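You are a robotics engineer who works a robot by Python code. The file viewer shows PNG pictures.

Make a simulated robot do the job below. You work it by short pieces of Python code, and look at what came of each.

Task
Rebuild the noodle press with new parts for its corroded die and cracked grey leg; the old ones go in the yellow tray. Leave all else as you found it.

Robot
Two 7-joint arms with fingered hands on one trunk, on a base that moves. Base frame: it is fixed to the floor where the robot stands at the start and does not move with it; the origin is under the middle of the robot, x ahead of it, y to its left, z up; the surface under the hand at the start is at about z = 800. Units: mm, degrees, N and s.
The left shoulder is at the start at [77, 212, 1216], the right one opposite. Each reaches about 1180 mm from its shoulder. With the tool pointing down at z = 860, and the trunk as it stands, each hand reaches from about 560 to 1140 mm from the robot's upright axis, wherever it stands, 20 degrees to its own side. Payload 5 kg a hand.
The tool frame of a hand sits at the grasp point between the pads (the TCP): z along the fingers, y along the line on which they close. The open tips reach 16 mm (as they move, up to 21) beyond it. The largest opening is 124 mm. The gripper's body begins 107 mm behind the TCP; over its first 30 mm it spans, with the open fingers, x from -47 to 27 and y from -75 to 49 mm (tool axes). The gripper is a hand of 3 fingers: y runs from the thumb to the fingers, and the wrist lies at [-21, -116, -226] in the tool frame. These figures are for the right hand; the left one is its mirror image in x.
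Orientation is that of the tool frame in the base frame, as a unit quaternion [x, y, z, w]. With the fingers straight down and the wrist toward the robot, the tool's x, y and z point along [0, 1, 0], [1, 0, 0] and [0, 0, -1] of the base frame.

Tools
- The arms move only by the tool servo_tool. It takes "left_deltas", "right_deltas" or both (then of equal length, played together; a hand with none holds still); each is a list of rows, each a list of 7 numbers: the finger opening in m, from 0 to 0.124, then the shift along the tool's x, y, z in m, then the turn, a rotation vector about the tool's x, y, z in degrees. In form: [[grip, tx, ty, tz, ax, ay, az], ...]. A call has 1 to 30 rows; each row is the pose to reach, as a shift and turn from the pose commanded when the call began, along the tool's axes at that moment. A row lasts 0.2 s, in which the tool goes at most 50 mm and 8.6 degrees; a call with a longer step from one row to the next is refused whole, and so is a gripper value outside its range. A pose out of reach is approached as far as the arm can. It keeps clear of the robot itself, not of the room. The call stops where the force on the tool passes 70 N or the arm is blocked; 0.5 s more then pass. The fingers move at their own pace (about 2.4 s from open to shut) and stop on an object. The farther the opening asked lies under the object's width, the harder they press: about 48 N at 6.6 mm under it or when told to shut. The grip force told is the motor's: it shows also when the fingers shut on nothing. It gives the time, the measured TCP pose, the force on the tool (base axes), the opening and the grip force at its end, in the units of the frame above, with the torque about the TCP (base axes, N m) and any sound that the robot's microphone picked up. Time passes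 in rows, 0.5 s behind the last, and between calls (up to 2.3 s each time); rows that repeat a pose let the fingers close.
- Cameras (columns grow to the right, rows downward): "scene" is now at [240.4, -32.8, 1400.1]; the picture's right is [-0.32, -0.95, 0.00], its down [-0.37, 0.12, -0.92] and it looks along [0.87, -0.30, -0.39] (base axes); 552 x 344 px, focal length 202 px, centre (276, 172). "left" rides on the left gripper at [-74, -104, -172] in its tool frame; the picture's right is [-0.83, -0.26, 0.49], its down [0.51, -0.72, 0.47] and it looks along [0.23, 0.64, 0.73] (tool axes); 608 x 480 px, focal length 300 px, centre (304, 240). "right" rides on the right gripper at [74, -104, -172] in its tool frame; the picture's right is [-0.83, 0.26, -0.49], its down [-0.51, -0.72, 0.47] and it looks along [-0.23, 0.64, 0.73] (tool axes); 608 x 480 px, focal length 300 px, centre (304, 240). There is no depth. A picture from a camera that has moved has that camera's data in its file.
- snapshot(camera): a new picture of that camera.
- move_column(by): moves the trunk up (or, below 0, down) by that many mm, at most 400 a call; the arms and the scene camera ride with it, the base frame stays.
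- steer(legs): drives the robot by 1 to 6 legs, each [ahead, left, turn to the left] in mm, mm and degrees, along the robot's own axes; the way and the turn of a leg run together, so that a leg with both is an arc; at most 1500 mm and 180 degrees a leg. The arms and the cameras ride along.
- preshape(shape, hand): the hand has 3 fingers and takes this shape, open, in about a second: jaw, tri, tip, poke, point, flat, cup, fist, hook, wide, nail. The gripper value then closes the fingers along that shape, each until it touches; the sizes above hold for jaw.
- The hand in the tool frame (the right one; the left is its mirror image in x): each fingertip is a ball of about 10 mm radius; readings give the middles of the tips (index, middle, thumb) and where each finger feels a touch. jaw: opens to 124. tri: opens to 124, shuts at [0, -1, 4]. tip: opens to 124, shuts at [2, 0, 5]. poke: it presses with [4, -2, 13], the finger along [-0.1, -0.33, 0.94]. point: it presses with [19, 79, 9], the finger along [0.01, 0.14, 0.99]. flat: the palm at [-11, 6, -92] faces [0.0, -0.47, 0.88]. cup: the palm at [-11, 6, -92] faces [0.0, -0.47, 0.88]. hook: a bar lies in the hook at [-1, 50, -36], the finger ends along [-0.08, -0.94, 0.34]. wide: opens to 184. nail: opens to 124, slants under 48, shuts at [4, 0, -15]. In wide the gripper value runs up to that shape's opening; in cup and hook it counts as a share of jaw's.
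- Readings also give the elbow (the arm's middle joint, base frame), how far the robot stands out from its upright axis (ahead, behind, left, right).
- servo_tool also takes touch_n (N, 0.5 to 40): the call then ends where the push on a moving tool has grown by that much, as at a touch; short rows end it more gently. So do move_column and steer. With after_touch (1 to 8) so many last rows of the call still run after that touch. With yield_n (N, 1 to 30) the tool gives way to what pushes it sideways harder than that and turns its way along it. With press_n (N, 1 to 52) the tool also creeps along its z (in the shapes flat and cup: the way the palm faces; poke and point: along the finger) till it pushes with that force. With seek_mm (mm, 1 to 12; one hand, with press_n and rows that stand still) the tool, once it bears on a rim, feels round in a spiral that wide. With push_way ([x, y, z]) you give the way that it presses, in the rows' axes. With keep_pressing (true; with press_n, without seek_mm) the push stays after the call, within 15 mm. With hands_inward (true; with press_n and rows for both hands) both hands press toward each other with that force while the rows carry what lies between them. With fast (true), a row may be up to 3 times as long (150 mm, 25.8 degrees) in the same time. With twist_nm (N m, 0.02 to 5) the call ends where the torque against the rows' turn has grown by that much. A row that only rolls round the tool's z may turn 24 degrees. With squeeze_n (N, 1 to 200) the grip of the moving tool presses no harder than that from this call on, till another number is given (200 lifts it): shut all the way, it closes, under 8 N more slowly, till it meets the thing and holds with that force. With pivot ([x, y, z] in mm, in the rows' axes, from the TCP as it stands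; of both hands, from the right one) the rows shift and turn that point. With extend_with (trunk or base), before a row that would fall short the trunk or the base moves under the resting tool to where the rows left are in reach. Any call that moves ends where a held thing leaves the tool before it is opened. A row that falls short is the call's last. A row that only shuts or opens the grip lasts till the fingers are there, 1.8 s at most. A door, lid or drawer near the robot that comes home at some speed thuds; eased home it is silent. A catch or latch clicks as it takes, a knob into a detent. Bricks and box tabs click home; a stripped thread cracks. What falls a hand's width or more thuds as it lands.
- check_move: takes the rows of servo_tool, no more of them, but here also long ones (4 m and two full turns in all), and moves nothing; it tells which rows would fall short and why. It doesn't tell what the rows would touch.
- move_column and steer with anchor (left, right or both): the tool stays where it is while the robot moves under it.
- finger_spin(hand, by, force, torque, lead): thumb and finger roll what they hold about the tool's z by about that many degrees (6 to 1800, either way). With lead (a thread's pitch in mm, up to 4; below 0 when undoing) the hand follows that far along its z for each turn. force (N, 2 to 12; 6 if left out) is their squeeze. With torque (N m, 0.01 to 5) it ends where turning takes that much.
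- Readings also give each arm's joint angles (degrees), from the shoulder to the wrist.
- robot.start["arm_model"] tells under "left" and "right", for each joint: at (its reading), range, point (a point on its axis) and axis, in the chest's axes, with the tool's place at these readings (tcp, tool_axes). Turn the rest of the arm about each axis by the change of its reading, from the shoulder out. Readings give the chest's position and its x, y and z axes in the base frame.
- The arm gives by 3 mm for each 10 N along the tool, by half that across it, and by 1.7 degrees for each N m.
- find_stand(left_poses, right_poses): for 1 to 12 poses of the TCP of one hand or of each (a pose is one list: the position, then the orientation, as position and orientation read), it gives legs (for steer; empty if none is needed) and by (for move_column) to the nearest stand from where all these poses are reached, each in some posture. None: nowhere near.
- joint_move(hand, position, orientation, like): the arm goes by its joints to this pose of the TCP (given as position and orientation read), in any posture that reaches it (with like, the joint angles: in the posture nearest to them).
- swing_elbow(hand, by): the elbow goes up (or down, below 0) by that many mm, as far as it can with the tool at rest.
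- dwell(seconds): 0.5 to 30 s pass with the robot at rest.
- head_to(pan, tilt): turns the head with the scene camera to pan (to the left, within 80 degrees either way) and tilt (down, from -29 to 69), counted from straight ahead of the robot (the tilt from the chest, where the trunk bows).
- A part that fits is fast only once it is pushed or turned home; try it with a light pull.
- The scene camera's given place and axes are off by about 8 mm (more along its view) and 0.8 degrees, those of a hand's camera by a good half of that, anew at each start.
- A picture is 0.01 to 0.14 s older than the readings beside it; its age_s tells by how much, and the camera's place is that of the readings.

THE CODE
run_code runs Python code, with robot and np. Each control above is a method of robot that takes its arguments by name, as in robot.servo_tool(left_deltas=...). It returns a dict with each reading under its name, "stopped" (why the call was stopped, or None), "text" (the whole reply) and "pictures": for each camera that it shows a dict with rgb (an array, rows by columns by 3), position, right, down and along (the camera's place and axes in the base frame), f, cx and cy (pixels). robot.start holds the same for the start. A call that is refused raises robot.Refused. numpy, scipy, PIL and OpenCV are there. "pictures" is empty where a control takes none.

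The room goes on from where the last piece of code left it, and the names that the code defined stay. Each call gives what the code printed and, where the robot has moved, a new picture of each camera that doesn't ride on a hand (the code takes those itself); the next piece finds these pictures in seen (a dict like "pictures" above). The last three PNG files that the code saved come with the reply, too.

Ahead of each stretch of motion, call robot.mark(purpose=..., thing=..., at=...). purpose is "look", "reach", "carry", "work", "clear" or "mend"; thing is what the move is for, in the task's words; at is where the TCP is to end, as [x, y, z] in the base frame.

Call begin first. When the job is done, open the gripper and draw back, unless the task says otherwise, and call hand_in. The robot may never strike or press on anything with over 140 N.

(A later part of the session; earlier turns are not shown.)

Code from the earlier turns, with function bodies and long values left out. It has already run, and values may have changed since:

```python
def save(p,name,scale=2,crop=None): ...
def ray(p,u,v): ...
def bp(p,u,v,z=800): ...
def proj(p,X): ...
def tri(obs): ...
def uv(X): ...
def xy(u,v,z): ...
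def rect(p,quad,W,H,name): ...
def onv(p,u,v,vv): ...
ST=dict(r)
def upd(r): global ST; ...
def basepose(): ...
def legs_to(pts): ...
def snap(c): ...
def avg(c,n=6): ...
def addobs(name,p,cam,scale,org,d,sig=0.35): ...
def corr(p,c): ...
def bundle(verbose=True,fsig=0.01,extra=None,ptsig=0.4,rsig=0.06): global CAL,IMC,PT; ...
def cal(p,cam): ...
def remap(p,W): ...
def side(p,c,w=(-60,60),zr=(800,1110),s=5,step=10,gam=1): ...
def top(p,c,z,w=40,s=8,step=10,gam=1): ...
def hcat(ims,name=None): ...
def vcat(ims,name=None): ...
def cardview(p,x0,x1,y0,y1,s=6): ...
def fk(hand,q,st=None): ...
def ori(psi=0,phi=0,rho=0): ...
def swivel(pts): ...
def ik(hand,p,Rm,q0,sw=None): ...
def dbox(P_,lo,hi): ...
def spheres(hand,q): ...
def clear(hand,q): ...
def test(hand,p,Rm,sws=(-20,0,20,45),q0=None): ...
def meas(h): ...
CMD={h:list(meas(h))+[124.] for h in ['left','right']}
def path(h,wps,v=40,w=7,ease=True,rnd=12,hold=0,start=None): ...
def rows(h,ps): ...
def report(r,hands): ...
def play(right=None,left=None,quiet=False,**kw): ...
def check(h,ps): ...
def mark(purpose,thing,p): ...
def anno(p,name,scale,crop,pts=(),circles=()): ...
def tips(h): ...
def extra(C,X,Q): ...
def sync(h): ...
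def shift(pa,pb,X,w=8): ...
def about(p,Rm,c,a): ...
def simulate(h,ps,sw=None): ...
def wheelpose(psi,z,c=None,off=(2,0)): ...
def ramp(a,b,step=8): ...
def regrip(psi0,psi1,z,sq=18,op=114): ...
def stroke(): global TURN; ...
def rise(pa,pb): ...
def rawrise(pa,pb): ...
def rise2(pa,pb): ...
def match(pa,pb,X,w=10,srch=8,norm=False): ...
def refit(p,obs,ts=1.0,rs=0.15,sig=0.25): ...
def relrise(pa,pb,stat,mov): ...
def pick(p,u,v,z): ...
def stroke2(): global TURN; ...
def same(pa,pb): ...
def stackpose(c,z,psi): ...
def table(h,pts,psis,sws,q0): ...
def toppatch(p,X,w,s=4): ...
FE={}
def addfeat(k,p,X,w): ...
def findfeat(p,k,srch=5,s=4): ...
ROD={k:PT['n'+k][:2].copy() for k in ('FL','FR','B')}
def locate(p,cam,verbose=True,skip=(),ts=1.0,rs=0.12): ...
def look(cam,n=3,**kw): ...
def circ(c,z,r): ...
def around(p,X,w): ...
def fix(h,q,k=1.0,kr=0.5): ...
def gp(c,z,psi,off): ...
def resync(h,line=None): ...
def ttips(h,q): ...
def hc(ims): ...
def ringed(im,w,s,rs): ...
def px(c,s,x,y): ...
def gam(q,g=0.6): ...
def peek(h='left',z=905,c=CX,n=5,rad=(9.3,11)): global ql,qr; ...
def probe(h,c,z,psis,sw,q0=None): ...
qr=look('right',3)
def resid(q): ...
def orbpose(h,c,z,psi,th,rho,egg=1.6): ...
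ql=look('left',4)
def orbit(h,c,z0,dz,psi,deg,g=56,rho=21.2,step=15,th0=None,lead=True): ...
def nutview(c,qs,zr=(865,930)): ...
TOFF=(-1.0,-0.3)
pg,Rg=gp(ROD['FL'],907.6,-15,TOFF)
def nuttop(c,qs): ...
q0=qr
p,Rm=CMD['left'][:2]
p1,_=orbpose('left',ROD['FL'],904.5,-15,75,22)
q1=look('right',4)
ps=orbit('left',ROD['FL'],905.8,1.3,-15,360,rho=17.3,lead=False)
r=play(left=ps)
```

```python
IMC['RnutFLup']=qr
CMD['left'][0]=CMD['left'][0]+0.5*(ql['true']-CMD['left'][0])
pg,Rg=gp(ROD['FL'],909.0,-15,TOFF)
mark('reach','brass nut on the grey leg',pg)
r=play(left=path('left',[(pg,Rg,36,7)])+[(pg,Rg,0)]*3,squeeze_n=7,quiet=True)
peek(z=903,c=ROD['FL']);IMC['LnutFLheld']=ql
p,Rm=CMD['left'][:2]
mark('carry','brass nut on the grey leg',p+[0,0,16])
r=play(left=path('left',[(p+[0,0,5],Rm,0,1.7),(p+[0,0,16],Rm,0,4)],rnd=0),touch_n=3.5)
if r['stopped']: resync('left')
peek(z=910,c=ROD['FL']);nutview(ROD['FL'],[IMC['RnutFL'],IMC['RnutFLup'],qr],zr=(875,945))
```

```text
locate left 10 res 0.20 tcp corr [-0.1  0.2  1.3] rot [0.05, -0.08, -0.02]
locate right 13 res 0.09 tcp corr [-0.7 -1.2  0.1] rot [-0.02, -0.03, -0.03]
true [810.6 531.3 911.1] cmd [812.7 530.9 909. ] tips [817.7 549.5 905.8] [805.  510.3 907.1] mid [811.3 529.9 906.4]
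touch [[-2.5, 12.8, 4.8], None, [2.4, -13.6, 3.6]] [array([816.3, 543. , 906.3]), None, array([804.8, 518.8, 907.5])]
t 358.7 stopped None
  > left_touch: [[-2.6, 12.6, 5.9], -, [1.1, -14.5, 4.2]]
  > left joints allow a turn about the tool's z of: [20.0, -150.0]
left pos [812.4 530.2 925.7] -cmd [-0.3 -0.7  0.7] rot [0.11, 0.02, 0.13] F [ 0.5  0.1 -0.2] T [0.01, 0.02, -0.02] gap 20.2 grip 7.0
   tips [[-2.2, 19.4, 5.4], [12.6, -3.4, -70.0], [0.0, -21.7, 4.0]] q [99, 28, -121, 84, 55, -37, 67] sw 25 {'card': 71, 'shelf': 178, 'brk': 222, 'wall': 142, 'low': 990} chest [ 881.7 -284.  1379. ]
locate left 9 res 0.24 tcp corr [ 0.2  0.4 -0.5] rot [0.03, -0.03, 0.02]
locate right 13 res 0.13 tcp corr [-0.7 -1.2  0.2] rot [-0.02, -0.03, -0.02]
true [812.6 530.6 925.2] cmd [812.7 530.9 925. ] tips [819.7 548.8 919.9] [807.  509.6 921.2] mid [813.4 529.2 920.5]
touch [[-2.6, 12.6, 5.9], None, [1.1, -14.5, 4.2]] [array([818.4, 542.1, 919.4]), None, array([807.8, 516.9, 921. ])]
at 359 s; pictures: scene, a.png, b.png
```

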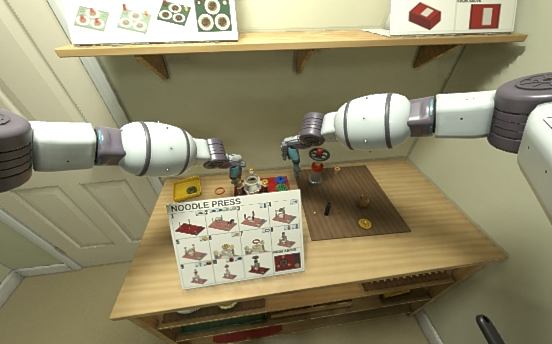

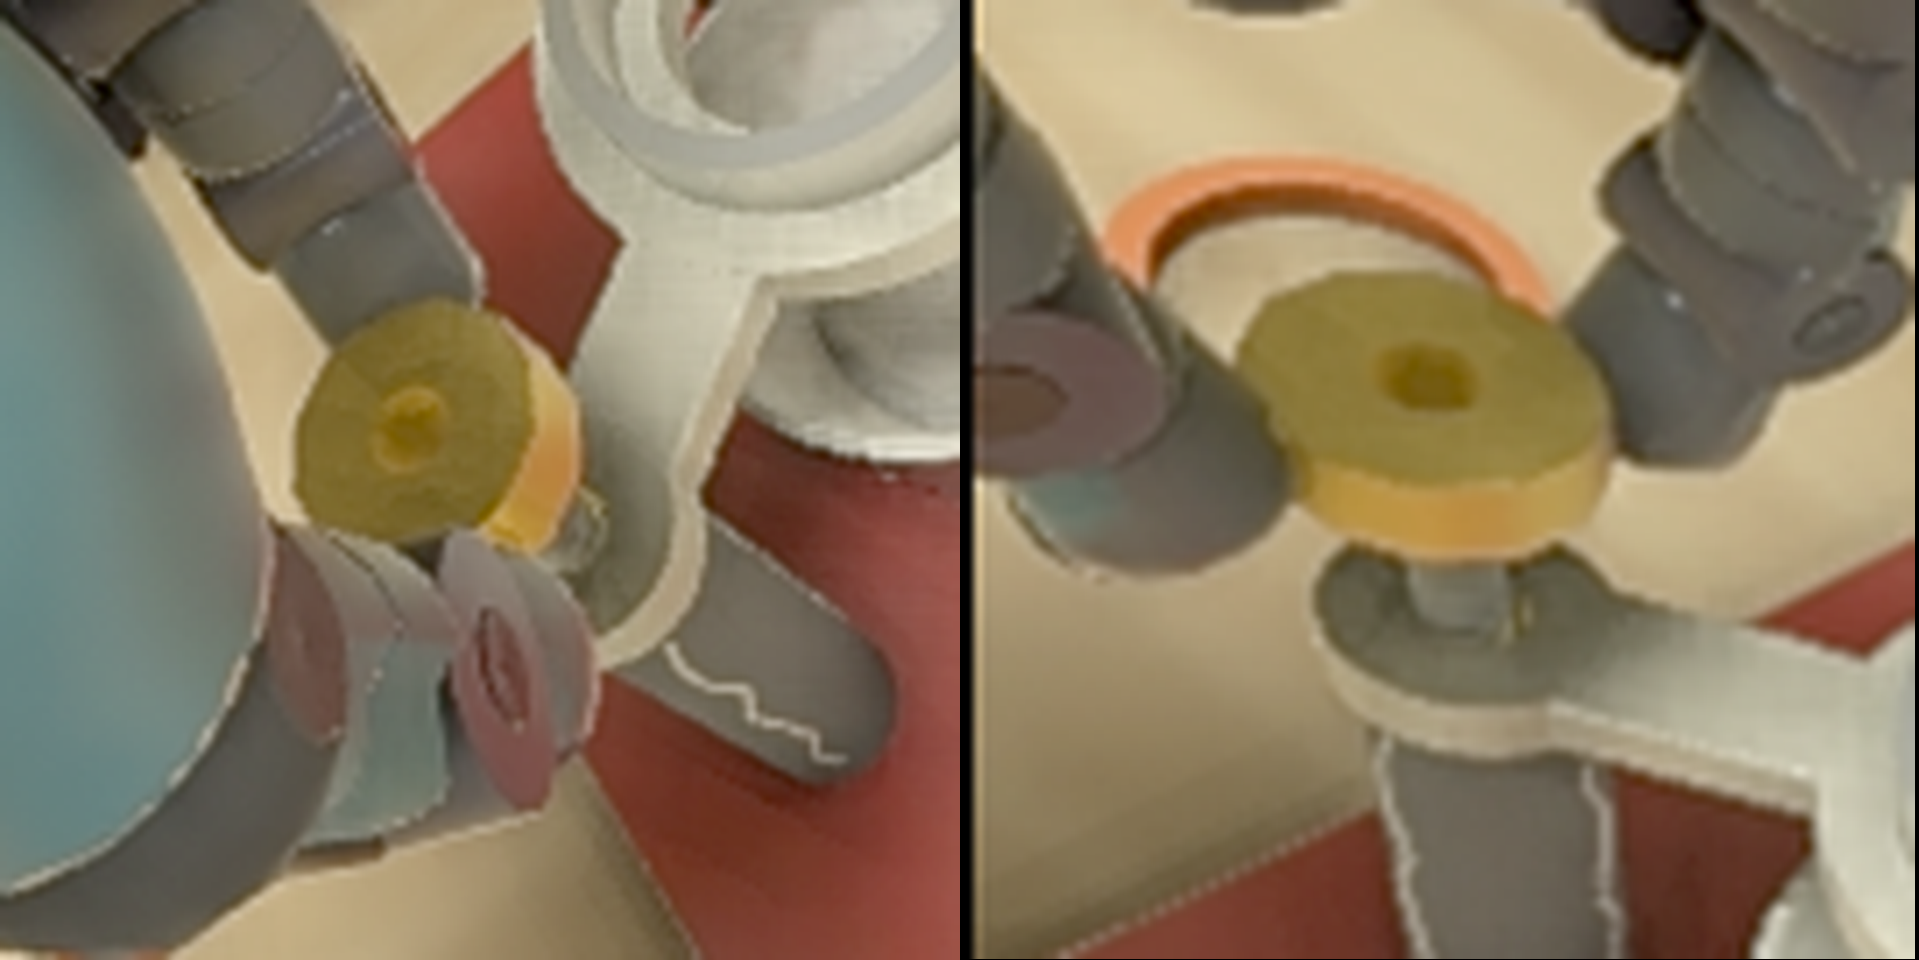

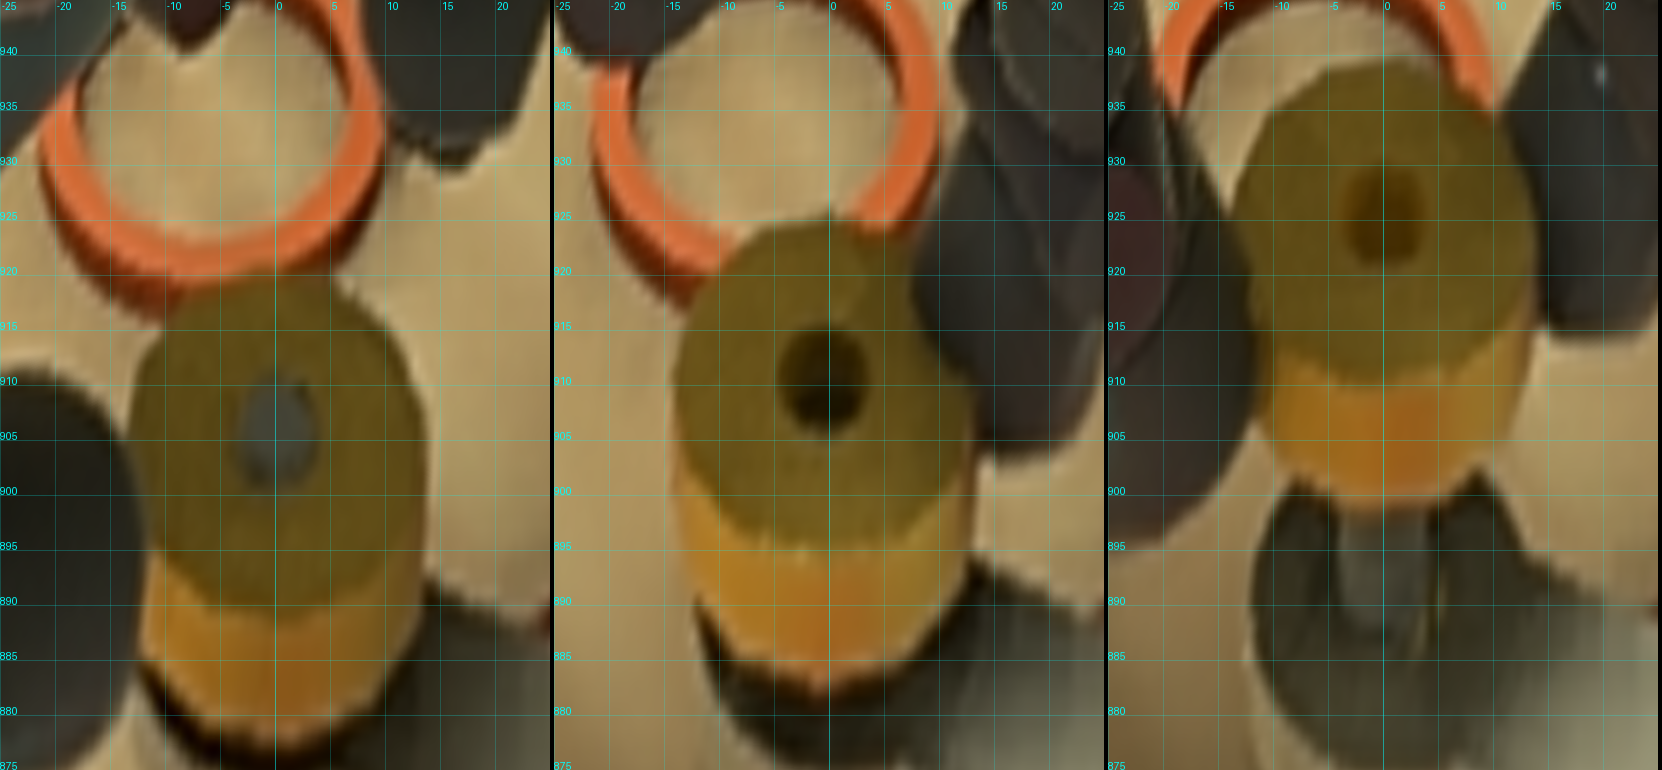

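```python
NUT={'FL':dict(park=(655,500),psi=-35,h='left'),'B':dict(park=(598,505),psi=-45,h='left')}
IMC['LnutFLlift']=ql
def setdown(h,c,zfree,zmin,psi,off,via=None,zup=945,touch=2.5):
    p0,R0,_=CMD[h];p,Rg=gp(c,zfree,psi,off);d=p[:2]-p0[:2];d/=np.linalg.norm(d)
    wps=[((p0[0],p0[1],zup),R0,0,16)]+(via or [])+[((p[0]-25*d[0],p[1]-25*d[1],zup-25),Rg,0,34),((p[0],p[1],zfree+45),Rg,0,30),(p,Rg,0,18)]
    ps=path(h,wps,rnd=8);simulate(h,ps,sw=swivel(fk(h,ST[h+'_joint angles'])[0])-10)
    r=play(**{h:ps})
    if r['stopped']: return r
    r=play(**{h:path(h,[((p[0],p[1],zmin+7),Rg,0,3),((p[0],p[1],zmin),Rg,0,1.3)],ease=False,rnd=0)},touch_n=touch)
    if r['stopped']: resync(h)
    return r
mark('carry','brass nut on the grey leg',(655,500,819))
r=setdown('left',NUT['FL']['park'],829,814.5,-35,TOFF)
ql=look('left',4);anno(gam(ql),'a.png',6,around(ql,(655,500,812),80))
```

```text
left n 12 worst {'card': 49, 'shelf': 188, 'brk': 231, 'wall': 142, 'low': 893} ikerr 0.0 qend [  82.   44. -106.   78.   80.  -25.    5.]
t 361.7 stopped None
  > left_touch: [[-3.2, 13.0, 4.6], -, [-0.1, -13.9, 3.4]]
  > left joints allow a turn about the tool's z of: [0.0, 0.0]
left pos [653.9 498.9 830.2] -cmd [-0.4 -1.9  1.2] rot [0.0, -0.11, 0.18] F [ 0.  -0.2 -0.4] T [0.05, -0.03, -0.03] gap 20.3 grip 7.1
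   tips [[-2.2, 19.4, 5.4], [13.3, -1.9, -71.2], [-0.8, -22.4, 4.7]] q [91, 41, -122, 78, 87, -17, 8] sw 27 {'card': 51, 'shelf': 258, 'brk': 309, 'wall': 173, 'low': 894} chest [ 880.9 -284.  1380.6]
t 364.0 stopped stopped in row 8 (left hand): the force on the tool changed by as much as was asked; the commanded pose now lies on the row's line, as far along as the tool got
  > left_touch: [[-3.0, 13.9, 6.6], -, [1.3, -13.7, 4.1]]
  > left joints allow a turn about the tool's z of: [0.0, 0.0]
  > stopped in row 8 (left hand): the force on the tool changed by as much as was asked; the commanded pose now lies on the row's line, as far along as the tool got
left pos [652.6 502.4 817.1] -cmd [-1.7  1.6  2.6] rot [0.0, -0.11, 0.18] F [0.  0.  0.4] T [0.03, -0.05, -0.02] gap 19.9 grip 7.2
   tips [[-2.2, 19.4, 5.4], [13.3, -1.9, -71.2], [0.3, -22.0, 4.4]] q [89, 40, -121, 76, 88, -16, 6] sw 27 {'card': 52, 'shelf': 265, 'brk': 317, 'wall': 171, 'low': 883} chest [ 880.9 -283.4 1380.5]
locate left 3 res 0.09 tcp corr [ 0.3 -0.9 -0.2] rot [0.01, 0.05, 0.0]
at 364 s; pictures: scene, a.png
```

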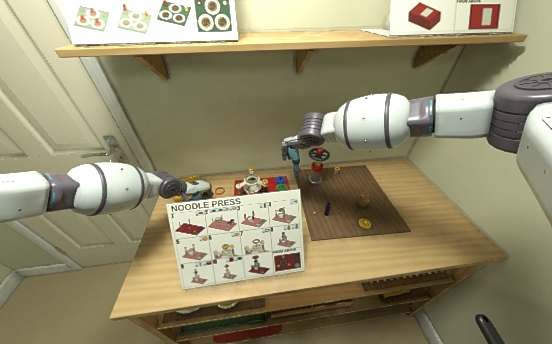

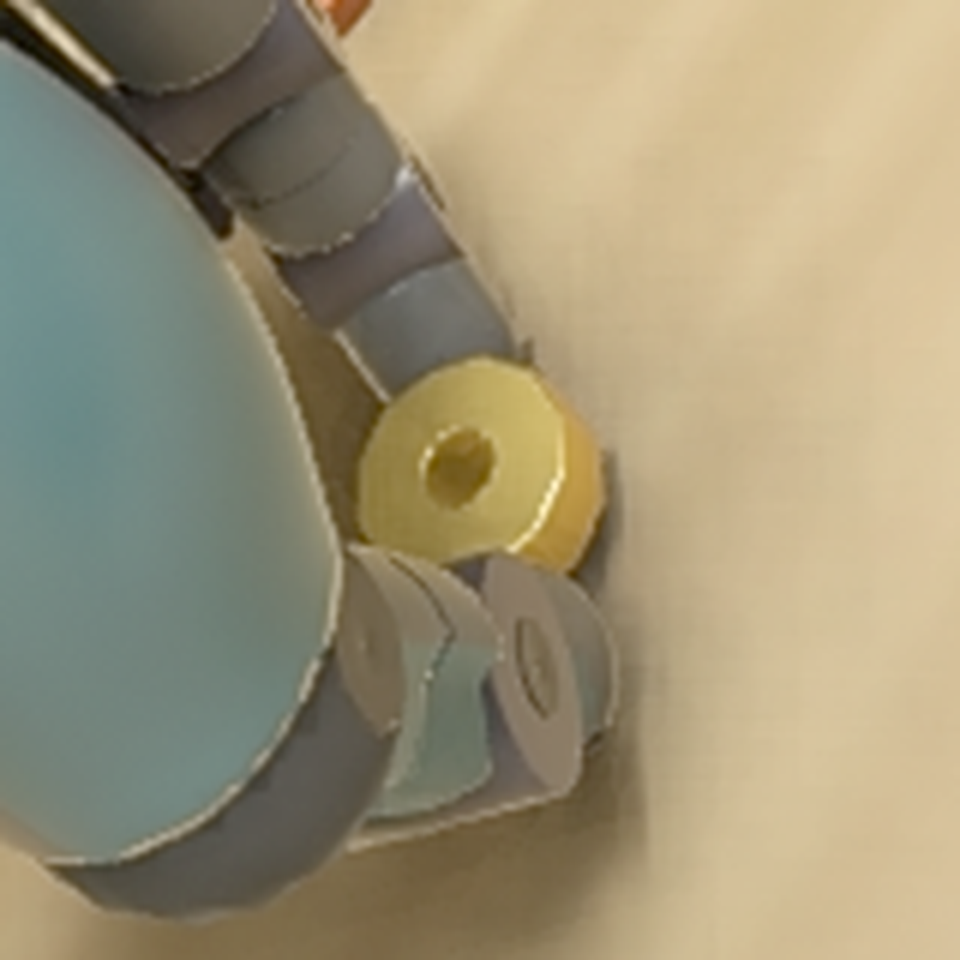

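```python
def release(h,g,name,n=2):
    p,Rm=CMD[h][:2];mark('clear',name,p+[0,0,25])
    return play(**{h:[(p,Rm,g-10),(p,Rm,g)]+[(p,Rm,g)]*(n-2)},quiet=True)
release('left',38,'brass nut')
NUT['FL'].update(cmd=CMD['left'][0].copy(),m=meas('left')[0].copy(),pic=look('left',4))
anno(gam(NUT['FL']['pic']),'b.png',6,around(NUT['FL']['pic'],(655,500,812),80))
p,Rm=CMD['left'][:2]
pg,Rg=gp(ROD['B'],927,-62,TOFF)
mark('reach','rear brass nut',(pg[0],pg[1],906.3))
ps=path('left',[(p+[0,0,35],Rm,38,18),((720,545,945),ori(-42),38,36),((pg[0],pg[1],947),Rg,40,36),(pg,Rg,40,12)],rnd=8,hold=1)
simulate('left',ps,sw=20)
r=play(left=ps)
peek(z=905,c=ROD['B'])
```

```text
locate left 3 res 0.08 tcp corr [ 0.4 -0.9 -0.2] rot [0.01, 0.05, 0.0]
left n 15 worst {'card': 50, 'shelf': 132, 'brk': 169, 'wall': 43, 'low': 888} ikerr 0.0 qend [  89.   10. -112.   36.  136.  -43.  -55.]
t 369.3 stopped None
  > left joints allow a turn about the tool's z of: [10.0, -30.0]
left pos [875.8 635.6 927.8] -cmd [-1.   0.7  0.8] rot [-0.11, 0.03, -0.07] F [ 0.2  0.1 -1. ] T [0.02, -0.03, -0.01] gap 40.0 grip 0.1
   tips [[-0.7, 30.0, 5.4], [12.5, -4.5, -56.2], [0.4, -31.7, 4.7]] q [84, 11, -95, 36, 117, -48, -51] sw 3 {'card': 98, 'shelf': 165, 'brk': 199, 'wall': 42, 'low': 993} chest [ 881.  -283.5 1380.8]
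locate left 7 res 0.11 tcp corr [ 0.9  0.5 -0.3] rot [0.05, -0.01, 0.05]
locate right 13 res 0.09 tcp corr [-1.4 -0.   0.4] rot [0.08, -0.12, -0.12]
true [876.7 636.1 927.5] cmd [876.7 634.9 927. ] tips [903.5 649.5 922.1] [848.5 621.6 922.9] mid [876.  635.5 922.5]
touch [[-3.0, 13.9, 6.6], None, [1.3, -13.7, 4.1]] [array([890.3, 639.9, 920.9]), None, array([863.9, 630.8, 923.4])]
at 369 s; pictures: scene, b.png, a.png
```

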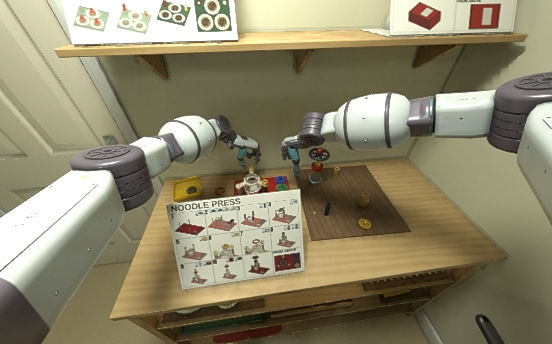

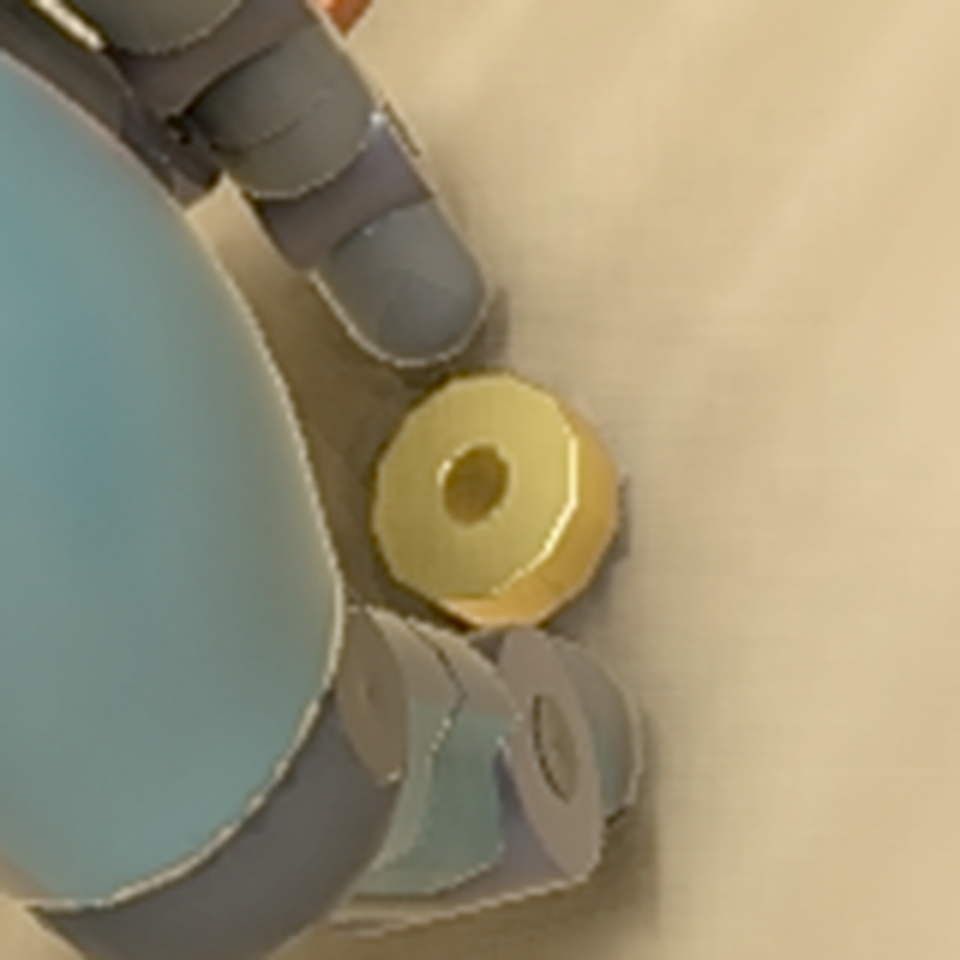

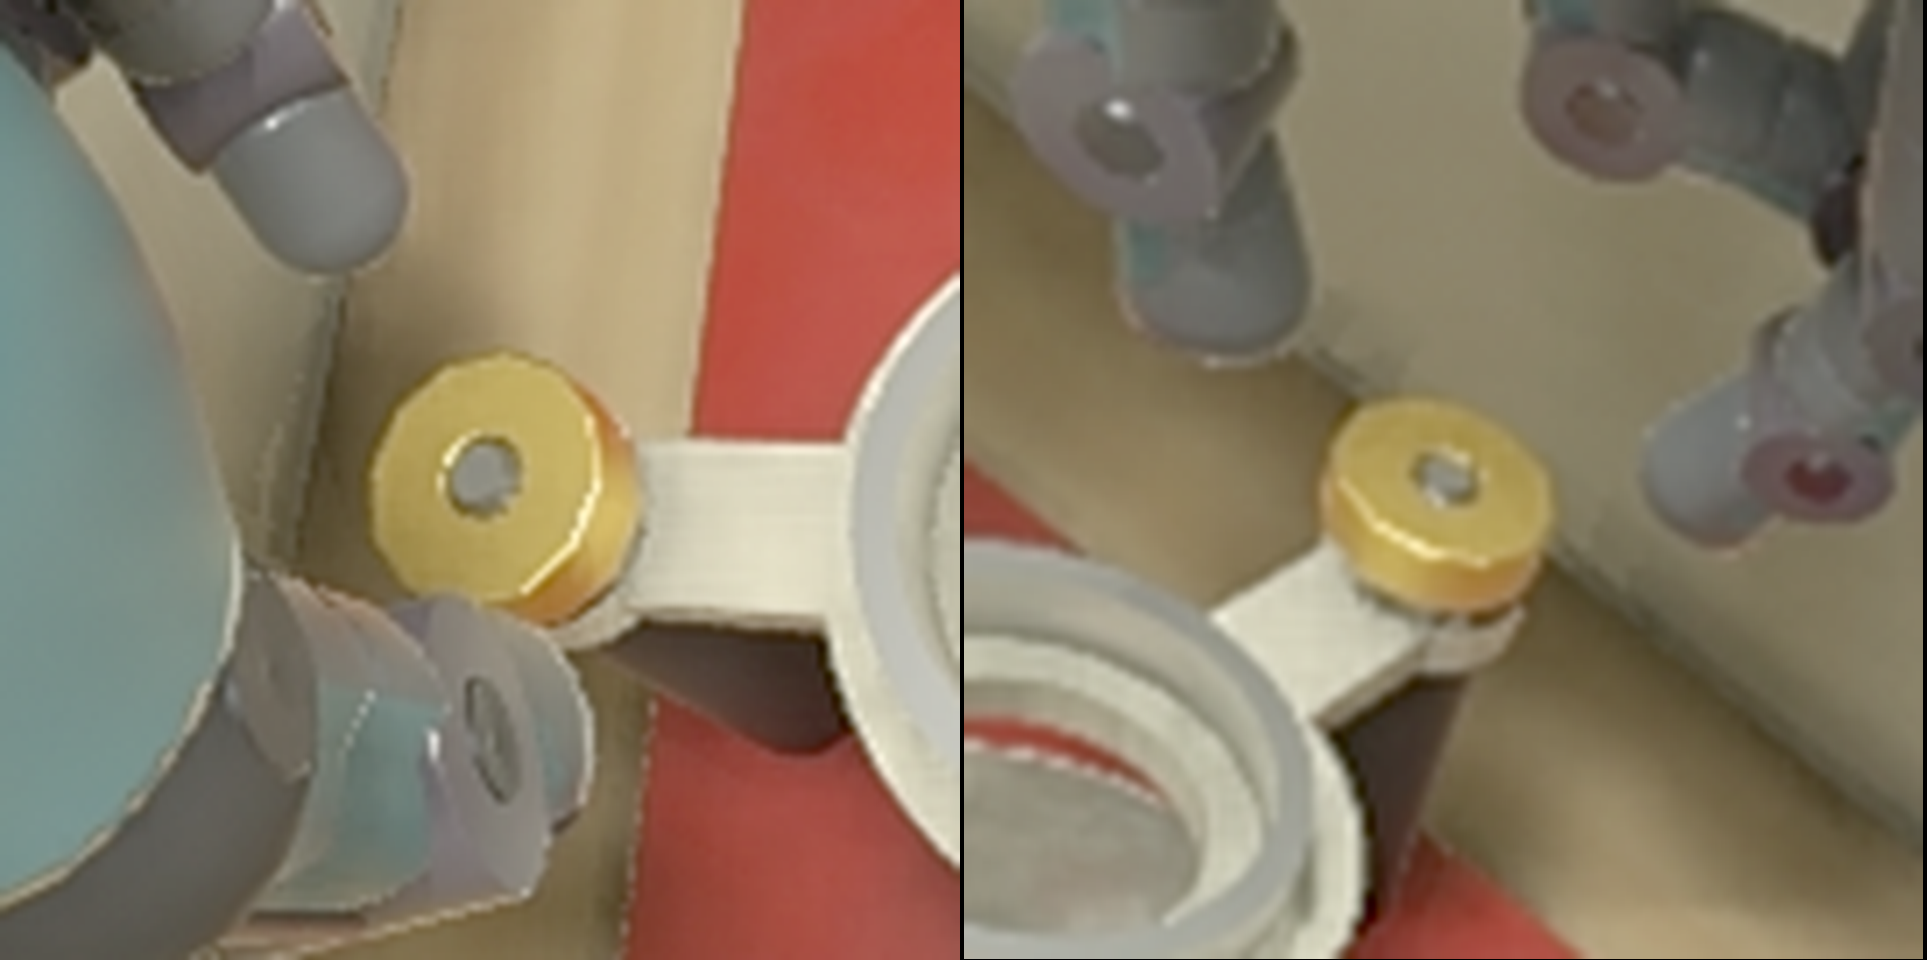

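```python
IMC['RnutB']=qr;IMC['LnutB']=ql
probe('left',ROD['B'],906,(-40,-12),-5)
FE.pop('nBt',None)
fix('left',ql)
def nutpose(h,c,z,psi): return gp(c,z,psi,TOFF if h=='left' else (-TOFF[0],TOFF[1]))
pg,Rg=nutpose('left',ROD['B'],906.2,-62)
r=play(left=path('left',[(pg+[0,0,10],Rg,38,7),(pg,Rg,34,5)],rnd=0)+[(pg,Rg,0)]*3,squeeze_n=11)
peek(z=900,c=ROD['B'])
```

```text
left [877. 634.] 906 -40 err 0.0 [80, 16, -87, 49, 84, -41, -9] {'card': 60, 'shelf': 202, 'brk': 238, 'wall': 40, 'low': 970}
left [877. 634.] 906 -12 err 0.0 [79, 16, -88, 57, 53, -47, 42] {'card': 53, 'shelf': 209, 'brk': 257, 'wall': 39, 'low': 970}
t 372.3 stopped None
  > left_mean force: [-0.56, 0.18, 0.14]
  > left_touch: [[-1.3, 14.4, 5.2], -, [-1.3, -11.7, 3.8]]
  > right_mean force: [0.38, 0.11, -0.34]
  > left joints allow a turn about the tool's z of: [10.0, -20.0]
left pos [875.7 634.9 905.8] -cmd [-1.1 -0.  -0.4] rot [0.0, 0.0, -0.07] F [-0.7 -0.6  0.2] T [-0.0, -0.01, 0.0] gap 20.4 grip 11.5
   tips [[-1.4, 19.6, 4.7], [12.0, -4.7, -68.5], [-0.5, -21.9, 3.8]] q [83, 10, -94, 33, 117, -48, -53] sw 2 {'card': 80, 'shelf': 185, 'brk': 219, 'wall': 43, 'low': 970} chest [ 881.4 -284.4 1378.9]
locate left 8 res 0.14 tcp corr [ 0.9 -0.9 -0.2] rot [0.05, 0.05, 0.05]
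locate right 12 res 0.12 tcp corr [ 0.2 -2.2 -0.2] rot [-0.07, -0.13, -0.04]
true [876.6 633.9 905.6] cmd [876.7 634.9 906.2] tips [894.5 641.9 900.9] [857.5 623.2 901.8] mid [876.  632.6 901.4]
touch [[-1.3, 14.4, 5.2], None, [-1.3, -11.7, 3.8]] [array([889.9, 639.5, 900.4]), None, array([866.8, 627.3, 901.8])]
at 372 s; pictures: scene, a.png
```

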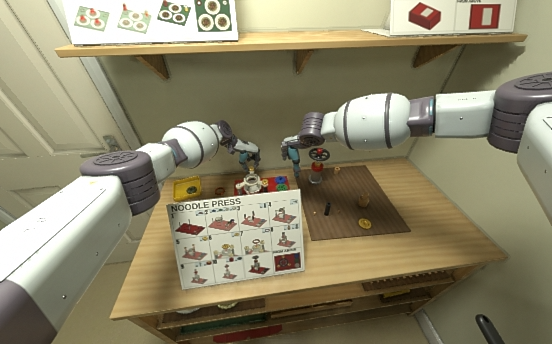

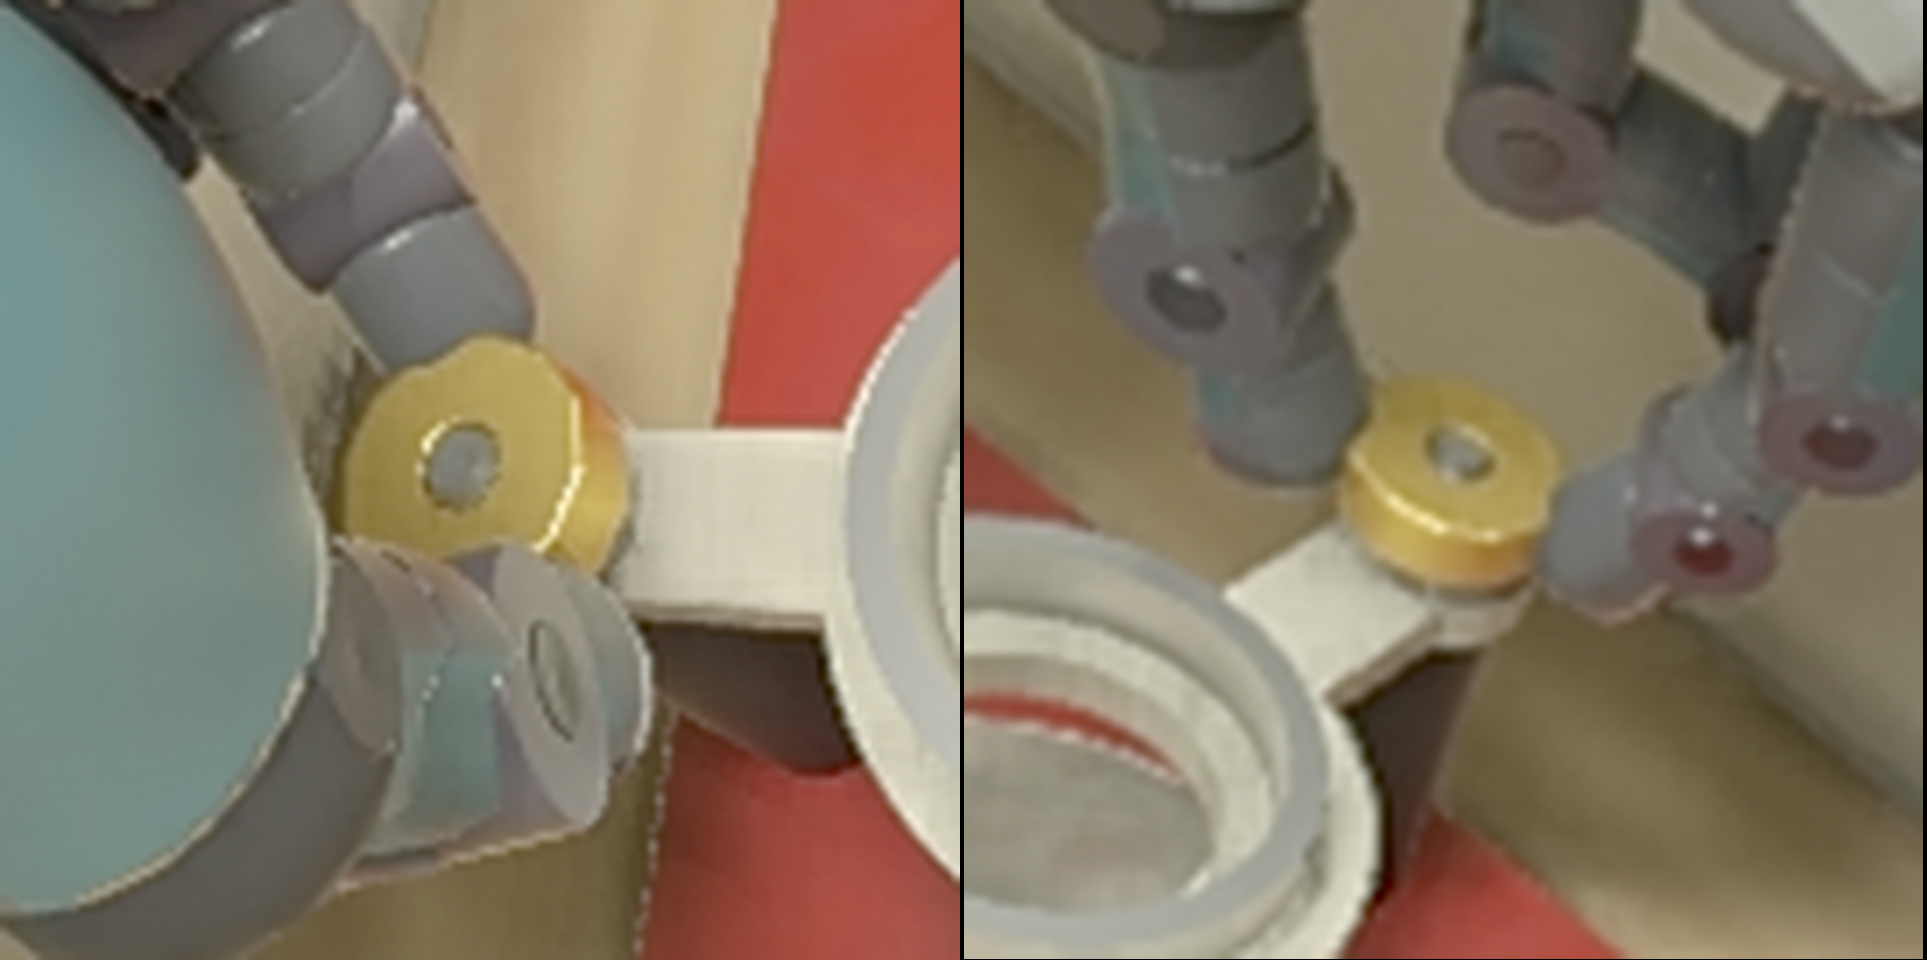

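```python
mark('work','rear brass nut',nutpose('left',ROD['B'],907,-15)[0])
def turn(h,c,z0,z1,a,b,step=7,**kw):
    return play(**{h:[nutpose(h,c,z0+(z1-z0)*(x-a)/(b-a),x)+(0,) for x in ramp(a,b,step)]},**kw)
r=turn('left',ROD['B'],906.2,906.6,-62,-47,5,twist_nm=0.5)
if not r['stopped']: r=turn('left',ROD['B'],906.6,907,-47,-15,7,twist_nm=0.5)
peek(z=900,c=ROD['B'])
```

```text
t 373.9 stopped None
  > left_touch: [[-1.3, 13.7, 5.6], -, [-0.9, -11.9, 4.7]]
  > left joints allow a turn about the tool's z of: [20.0, -10.0]
left pos [875.2 635.  906.4] -cmd [-1.3  0.2 -0.2] rot [-0.11, 0.01, -0.14] F [2.6 1.4 0.1] T [0.06, -0.02, -0.06] gap 20.1 grip 10.8
   tips [[-2.9, 20.6, 5.2], [11.6, -2.2, -71.1], [0.0, -19.9, 3.9]] q [86, 14, -104, 45, 111, -36, -26] sw 12 {'card': 91, 'shelf': 176, 'brk': 214, 'wall': 41, 'low': 970} chest [ 881.8 -284.6 1378.9]
t 375.7 stopped None
  > left_touch: [[-1.8, 14.4, 5.2], -, [1.2, -18.7, 10.7]]
  > left joints allow a turn about the tool's z of: [10.0, -80.0]
left pos [872.9 633.9 906.4] -cmd [-3.1 -0.5 -0.6] rot [0.04, -0.23, -0.38] F [-1.4  0.9  0.5] T [0.02, 0.08, -0.21] gap 19.4 grip 11.2
   tips [[-3.4, 21.5, 5.2], [11.4, -1.9, -70.9], [4.8, -19.3, 3.1]] q [95, 12, -124, 56, 78, -30, 47] sw 31 {'card': 110, 'shelf': 152, 'brk': 208, 'wall': 39, 'low': 972} chest [ 881.3 -285.4 1380.5]
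locate left 4 res 0.16 tcp corr [ 0.6  0.4 -0.7] rot [0.02, -0.0, -0.0]
locate right 12 res 0.12 tcp corr [ 0.1 -2.1 -0.2] rot [-0.07, -0.13, -0.04]
true [873.5 634.3 905.7] cmd [876.1 634.4 907. ] tips [882.5 654.2 900.6] [863.8 617.  902.6] mid [873.1 635.6 901.6]
touch [[-1.8, 14.4, 5.2], None, [1.2, -18.7, 10.7]] [array([879.1, 647.7, 900.6]), None, array([867.4, 616.6, 895. ])]
at 376 s; pictures: scene, a.png
```

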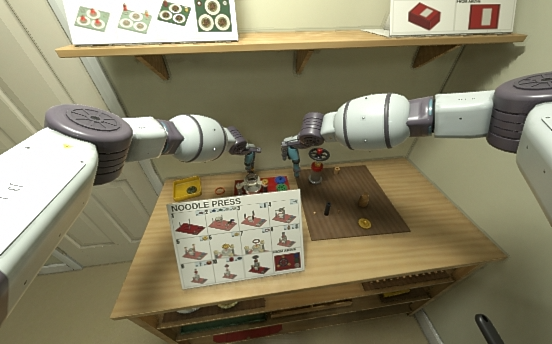

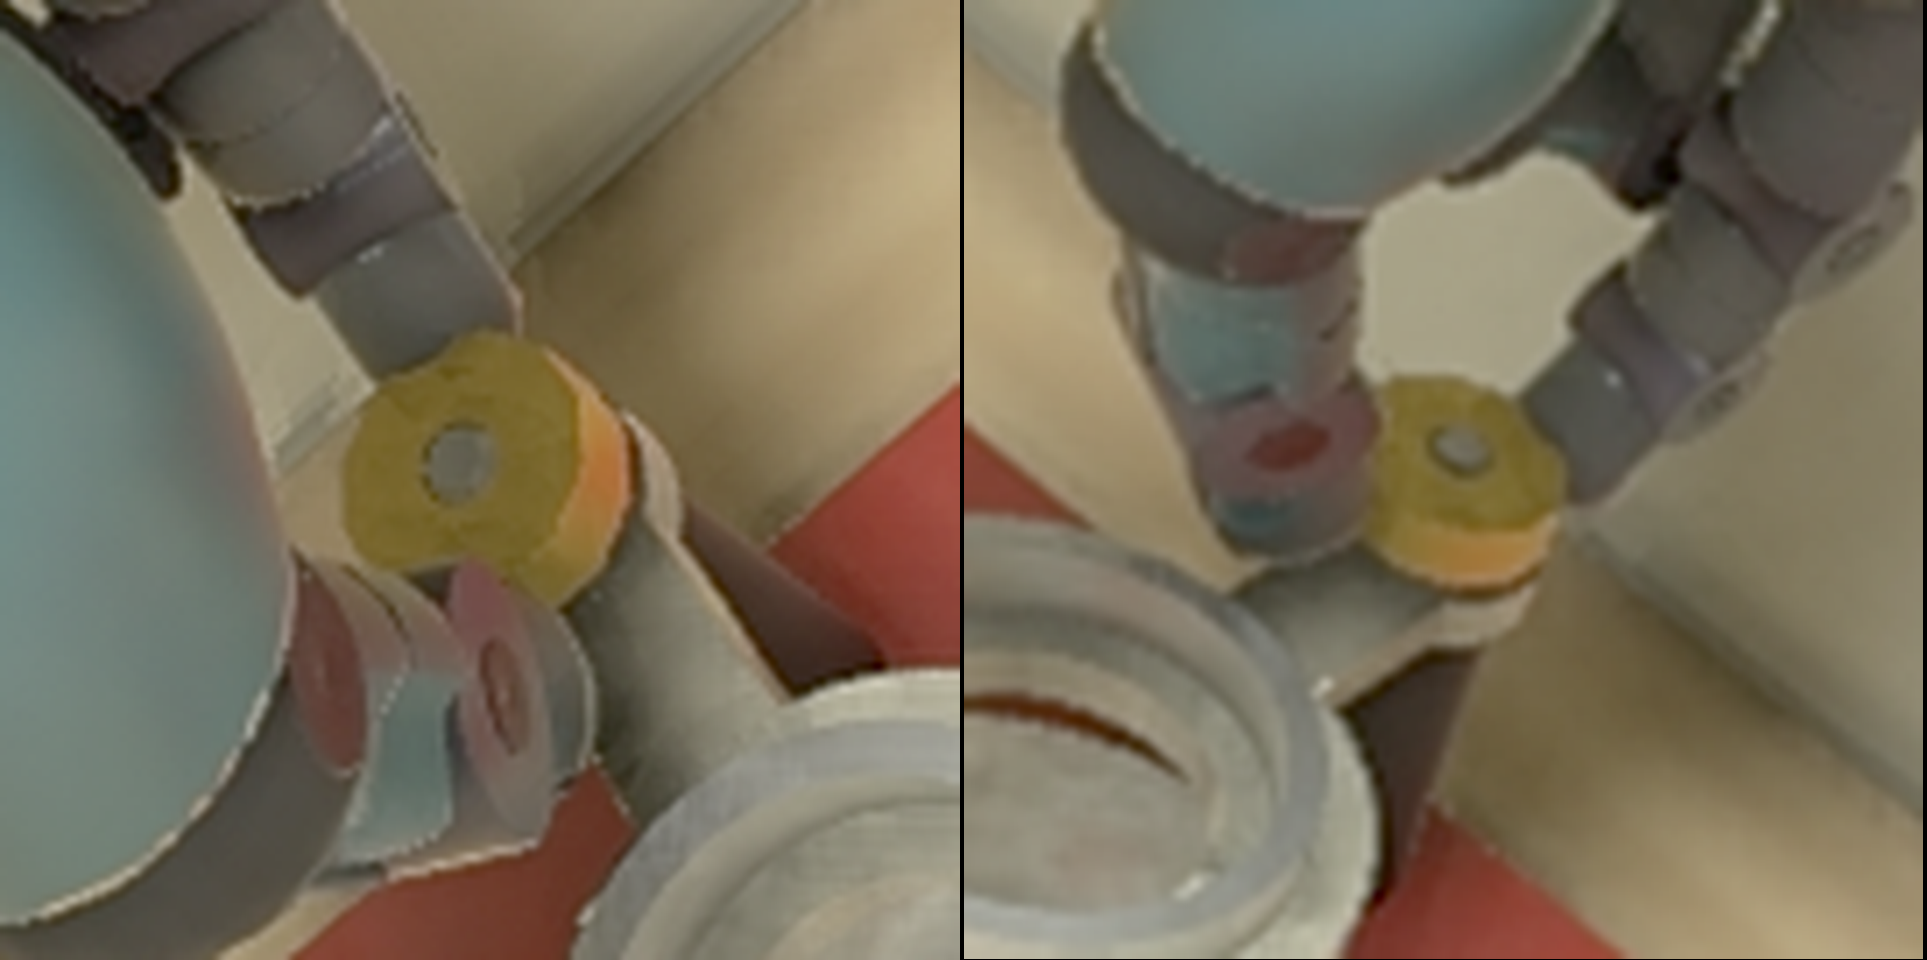

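```python
c=ROD['B']
ps=[nutpose('left',c,907.3+0.7*i/6,a)+(min(36,26+3*i),) for i,a in enumerate(ramp(-15,-58,8))]
p1,R1=orbpose('left',c,903.6,-58,32,25)
ps+=path('left',[(p1,R1,56,8)],start=list(ps[-1]))
mark('reach','rear brass nut',p1)
r=play(left=ps,squeeze_n=15)
peek(z=900,c=c);q0=qr
```

```text
t 378.8 stopped None
  > left joints allow a turn about the tool's z of: [10.0, -20.0]
left pos [864.  626.2 909.2] -cmd [-2.4 -1.1  0.9] rot [0.11, -0.02, 0.07] F [ 0.2 -0.4  0.1] T [0.01, 0.02, 0.02] gap 55.5 grip 0.0
   tips [[0.0, 36.7, 4.8], [11.6, -4.8, -56.3], [0.8, -37.7, 2.3]] q [83, 14, -95, 41, 113, -44, -44] sw 4 {'card': 82, 'shelf': 182, 'brk': 214, 'wall': 50, 'low': 974} chest [ 881.2 -285.2 1380. ]
locate left 6 res 0.11 tcp corr [ 0.4  0.3 -0.7] rot [-0.01, 0.0, 0.02]
locate right 12 res 0.10 tcp corr [ 0.2 -2.2 -0.2] rot [-0.08, -0.13, -0.04]
true [864.4 626.5 908.5] cmd [866.4 627.3 908.3] tips [895.5 646.  903.7] [832.  607.2 906.1] mid [863.8 626.6 904.9]
touch [[-1.8, 14.4, 5.2], None, [1.2, -18.7, 10.7]] [array([877.6, 632.6, 903.3]), None, array([847.9, 617.6, 897.8])]
at 379 s; pictures: scene, a.png
```

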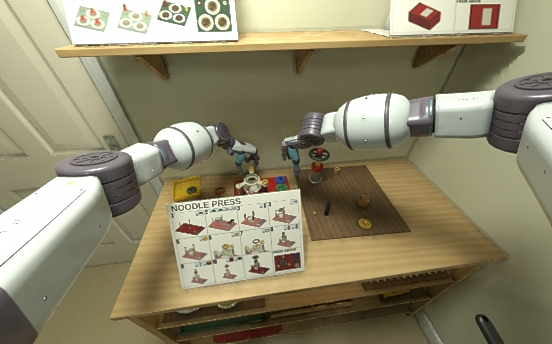

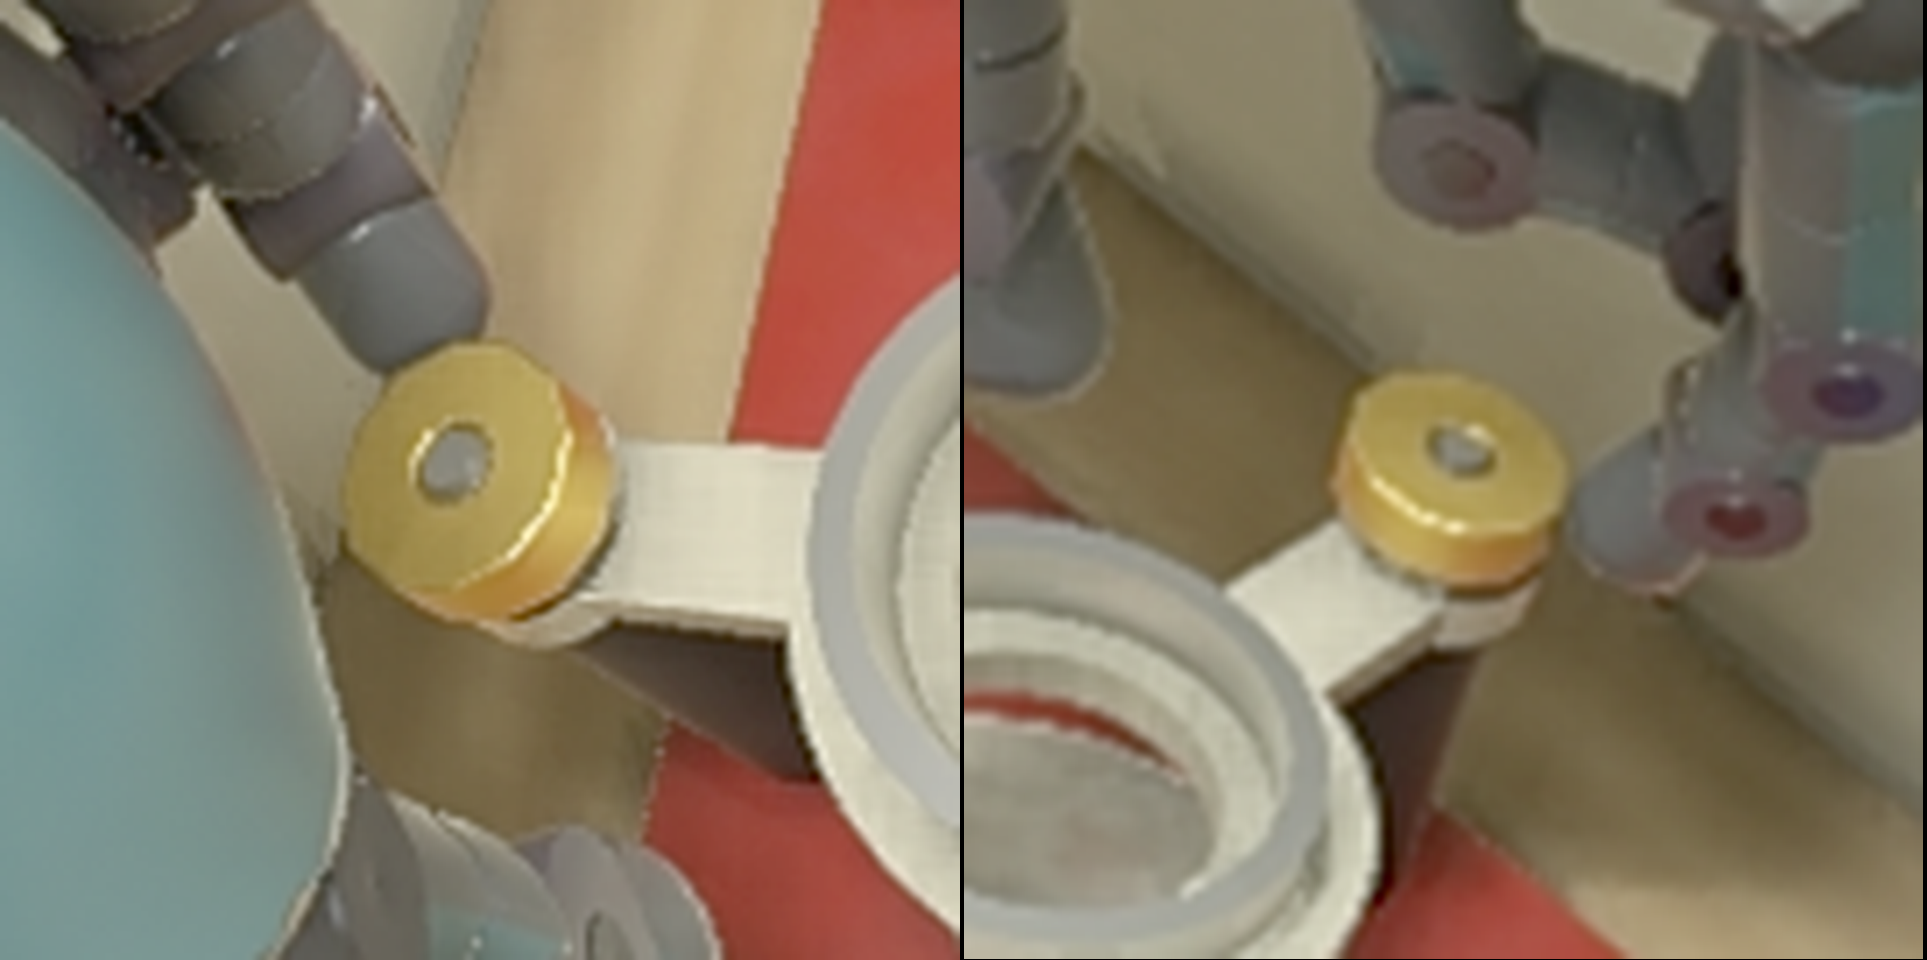

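```python
CMD['left'][0]=CMD['left'][0]+0.5*(ql['true']-CMD['left'][0])
def orbits(h,c,z0,z1,psi,n,rho=16.8,step=16,first=True,g=56,**kw):
    th0=90+psi;deg=360*n
    ps=[orbpose(h,c,z0,psi,th0,rho+2)+(g,)] if first else []
    ps+=[orbpose(h,c,z0+(z1-z0)*a/deg,psi,th0+a,rho)+(g,) for a in ramp(0,deg,step)]
    return play(**{h:ps},**kw)
mark('work','rear brass nut',CMD['left'][0])
r=orbits('left',c,903.2,904.6,-58,2)
peek(z=900,c=c);nutview(c,[IMC['RnutB'],q0,qr])
```

```text
t 389.3 stopped None
  > left_touch: [[2.6, 32.4, 4.6], -, -]
  > left joints allow a turn about the tool's z of: [20.0, -20.0]
left pos [861.  622.7 911.2] -cmd [ 1.5 -0.3  1.9] rot [0.07, -0.25, -0.17] F [ 3.8 -0.7  0. ] T [-0.04, 0.01, -0.06] gap 56.6 grip 0.1
   tips [[0.4, 38.1, 5.1], [11.6, -4.8, -56.3], [0.3, -38.9, 3.8]] q [83, 15, -96, 43, 113, -43, -43] sw 4 {'card': 81, 'shelf': 183, 'brk': 213, 'wall': 54, 'low': 975} chest [ 881.6 -284.5 1379.1]
locate left 6 res 0.15 tcp corr [ 1.8 -0.4  0.1] rot [0.08, 0.05, 0.03]
locate right 11 res 0.05 tcp corr [ 0.2 -2.2 -0.2] rot [-0.09, -0.12, -0.04]
true [862.8 622.4 911.3] cmd [859.5 623.  909.3] tips [895.  642.8 906.3] [829.6 602.1 907.3] mid [862.3 622.5 906.8]
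touch [[2.6, 32.4, 4.6], None, None] [array([889. , 641.7, 906.8]), None, None]
at 389 s; pictures: scene, a.png, b.png
```

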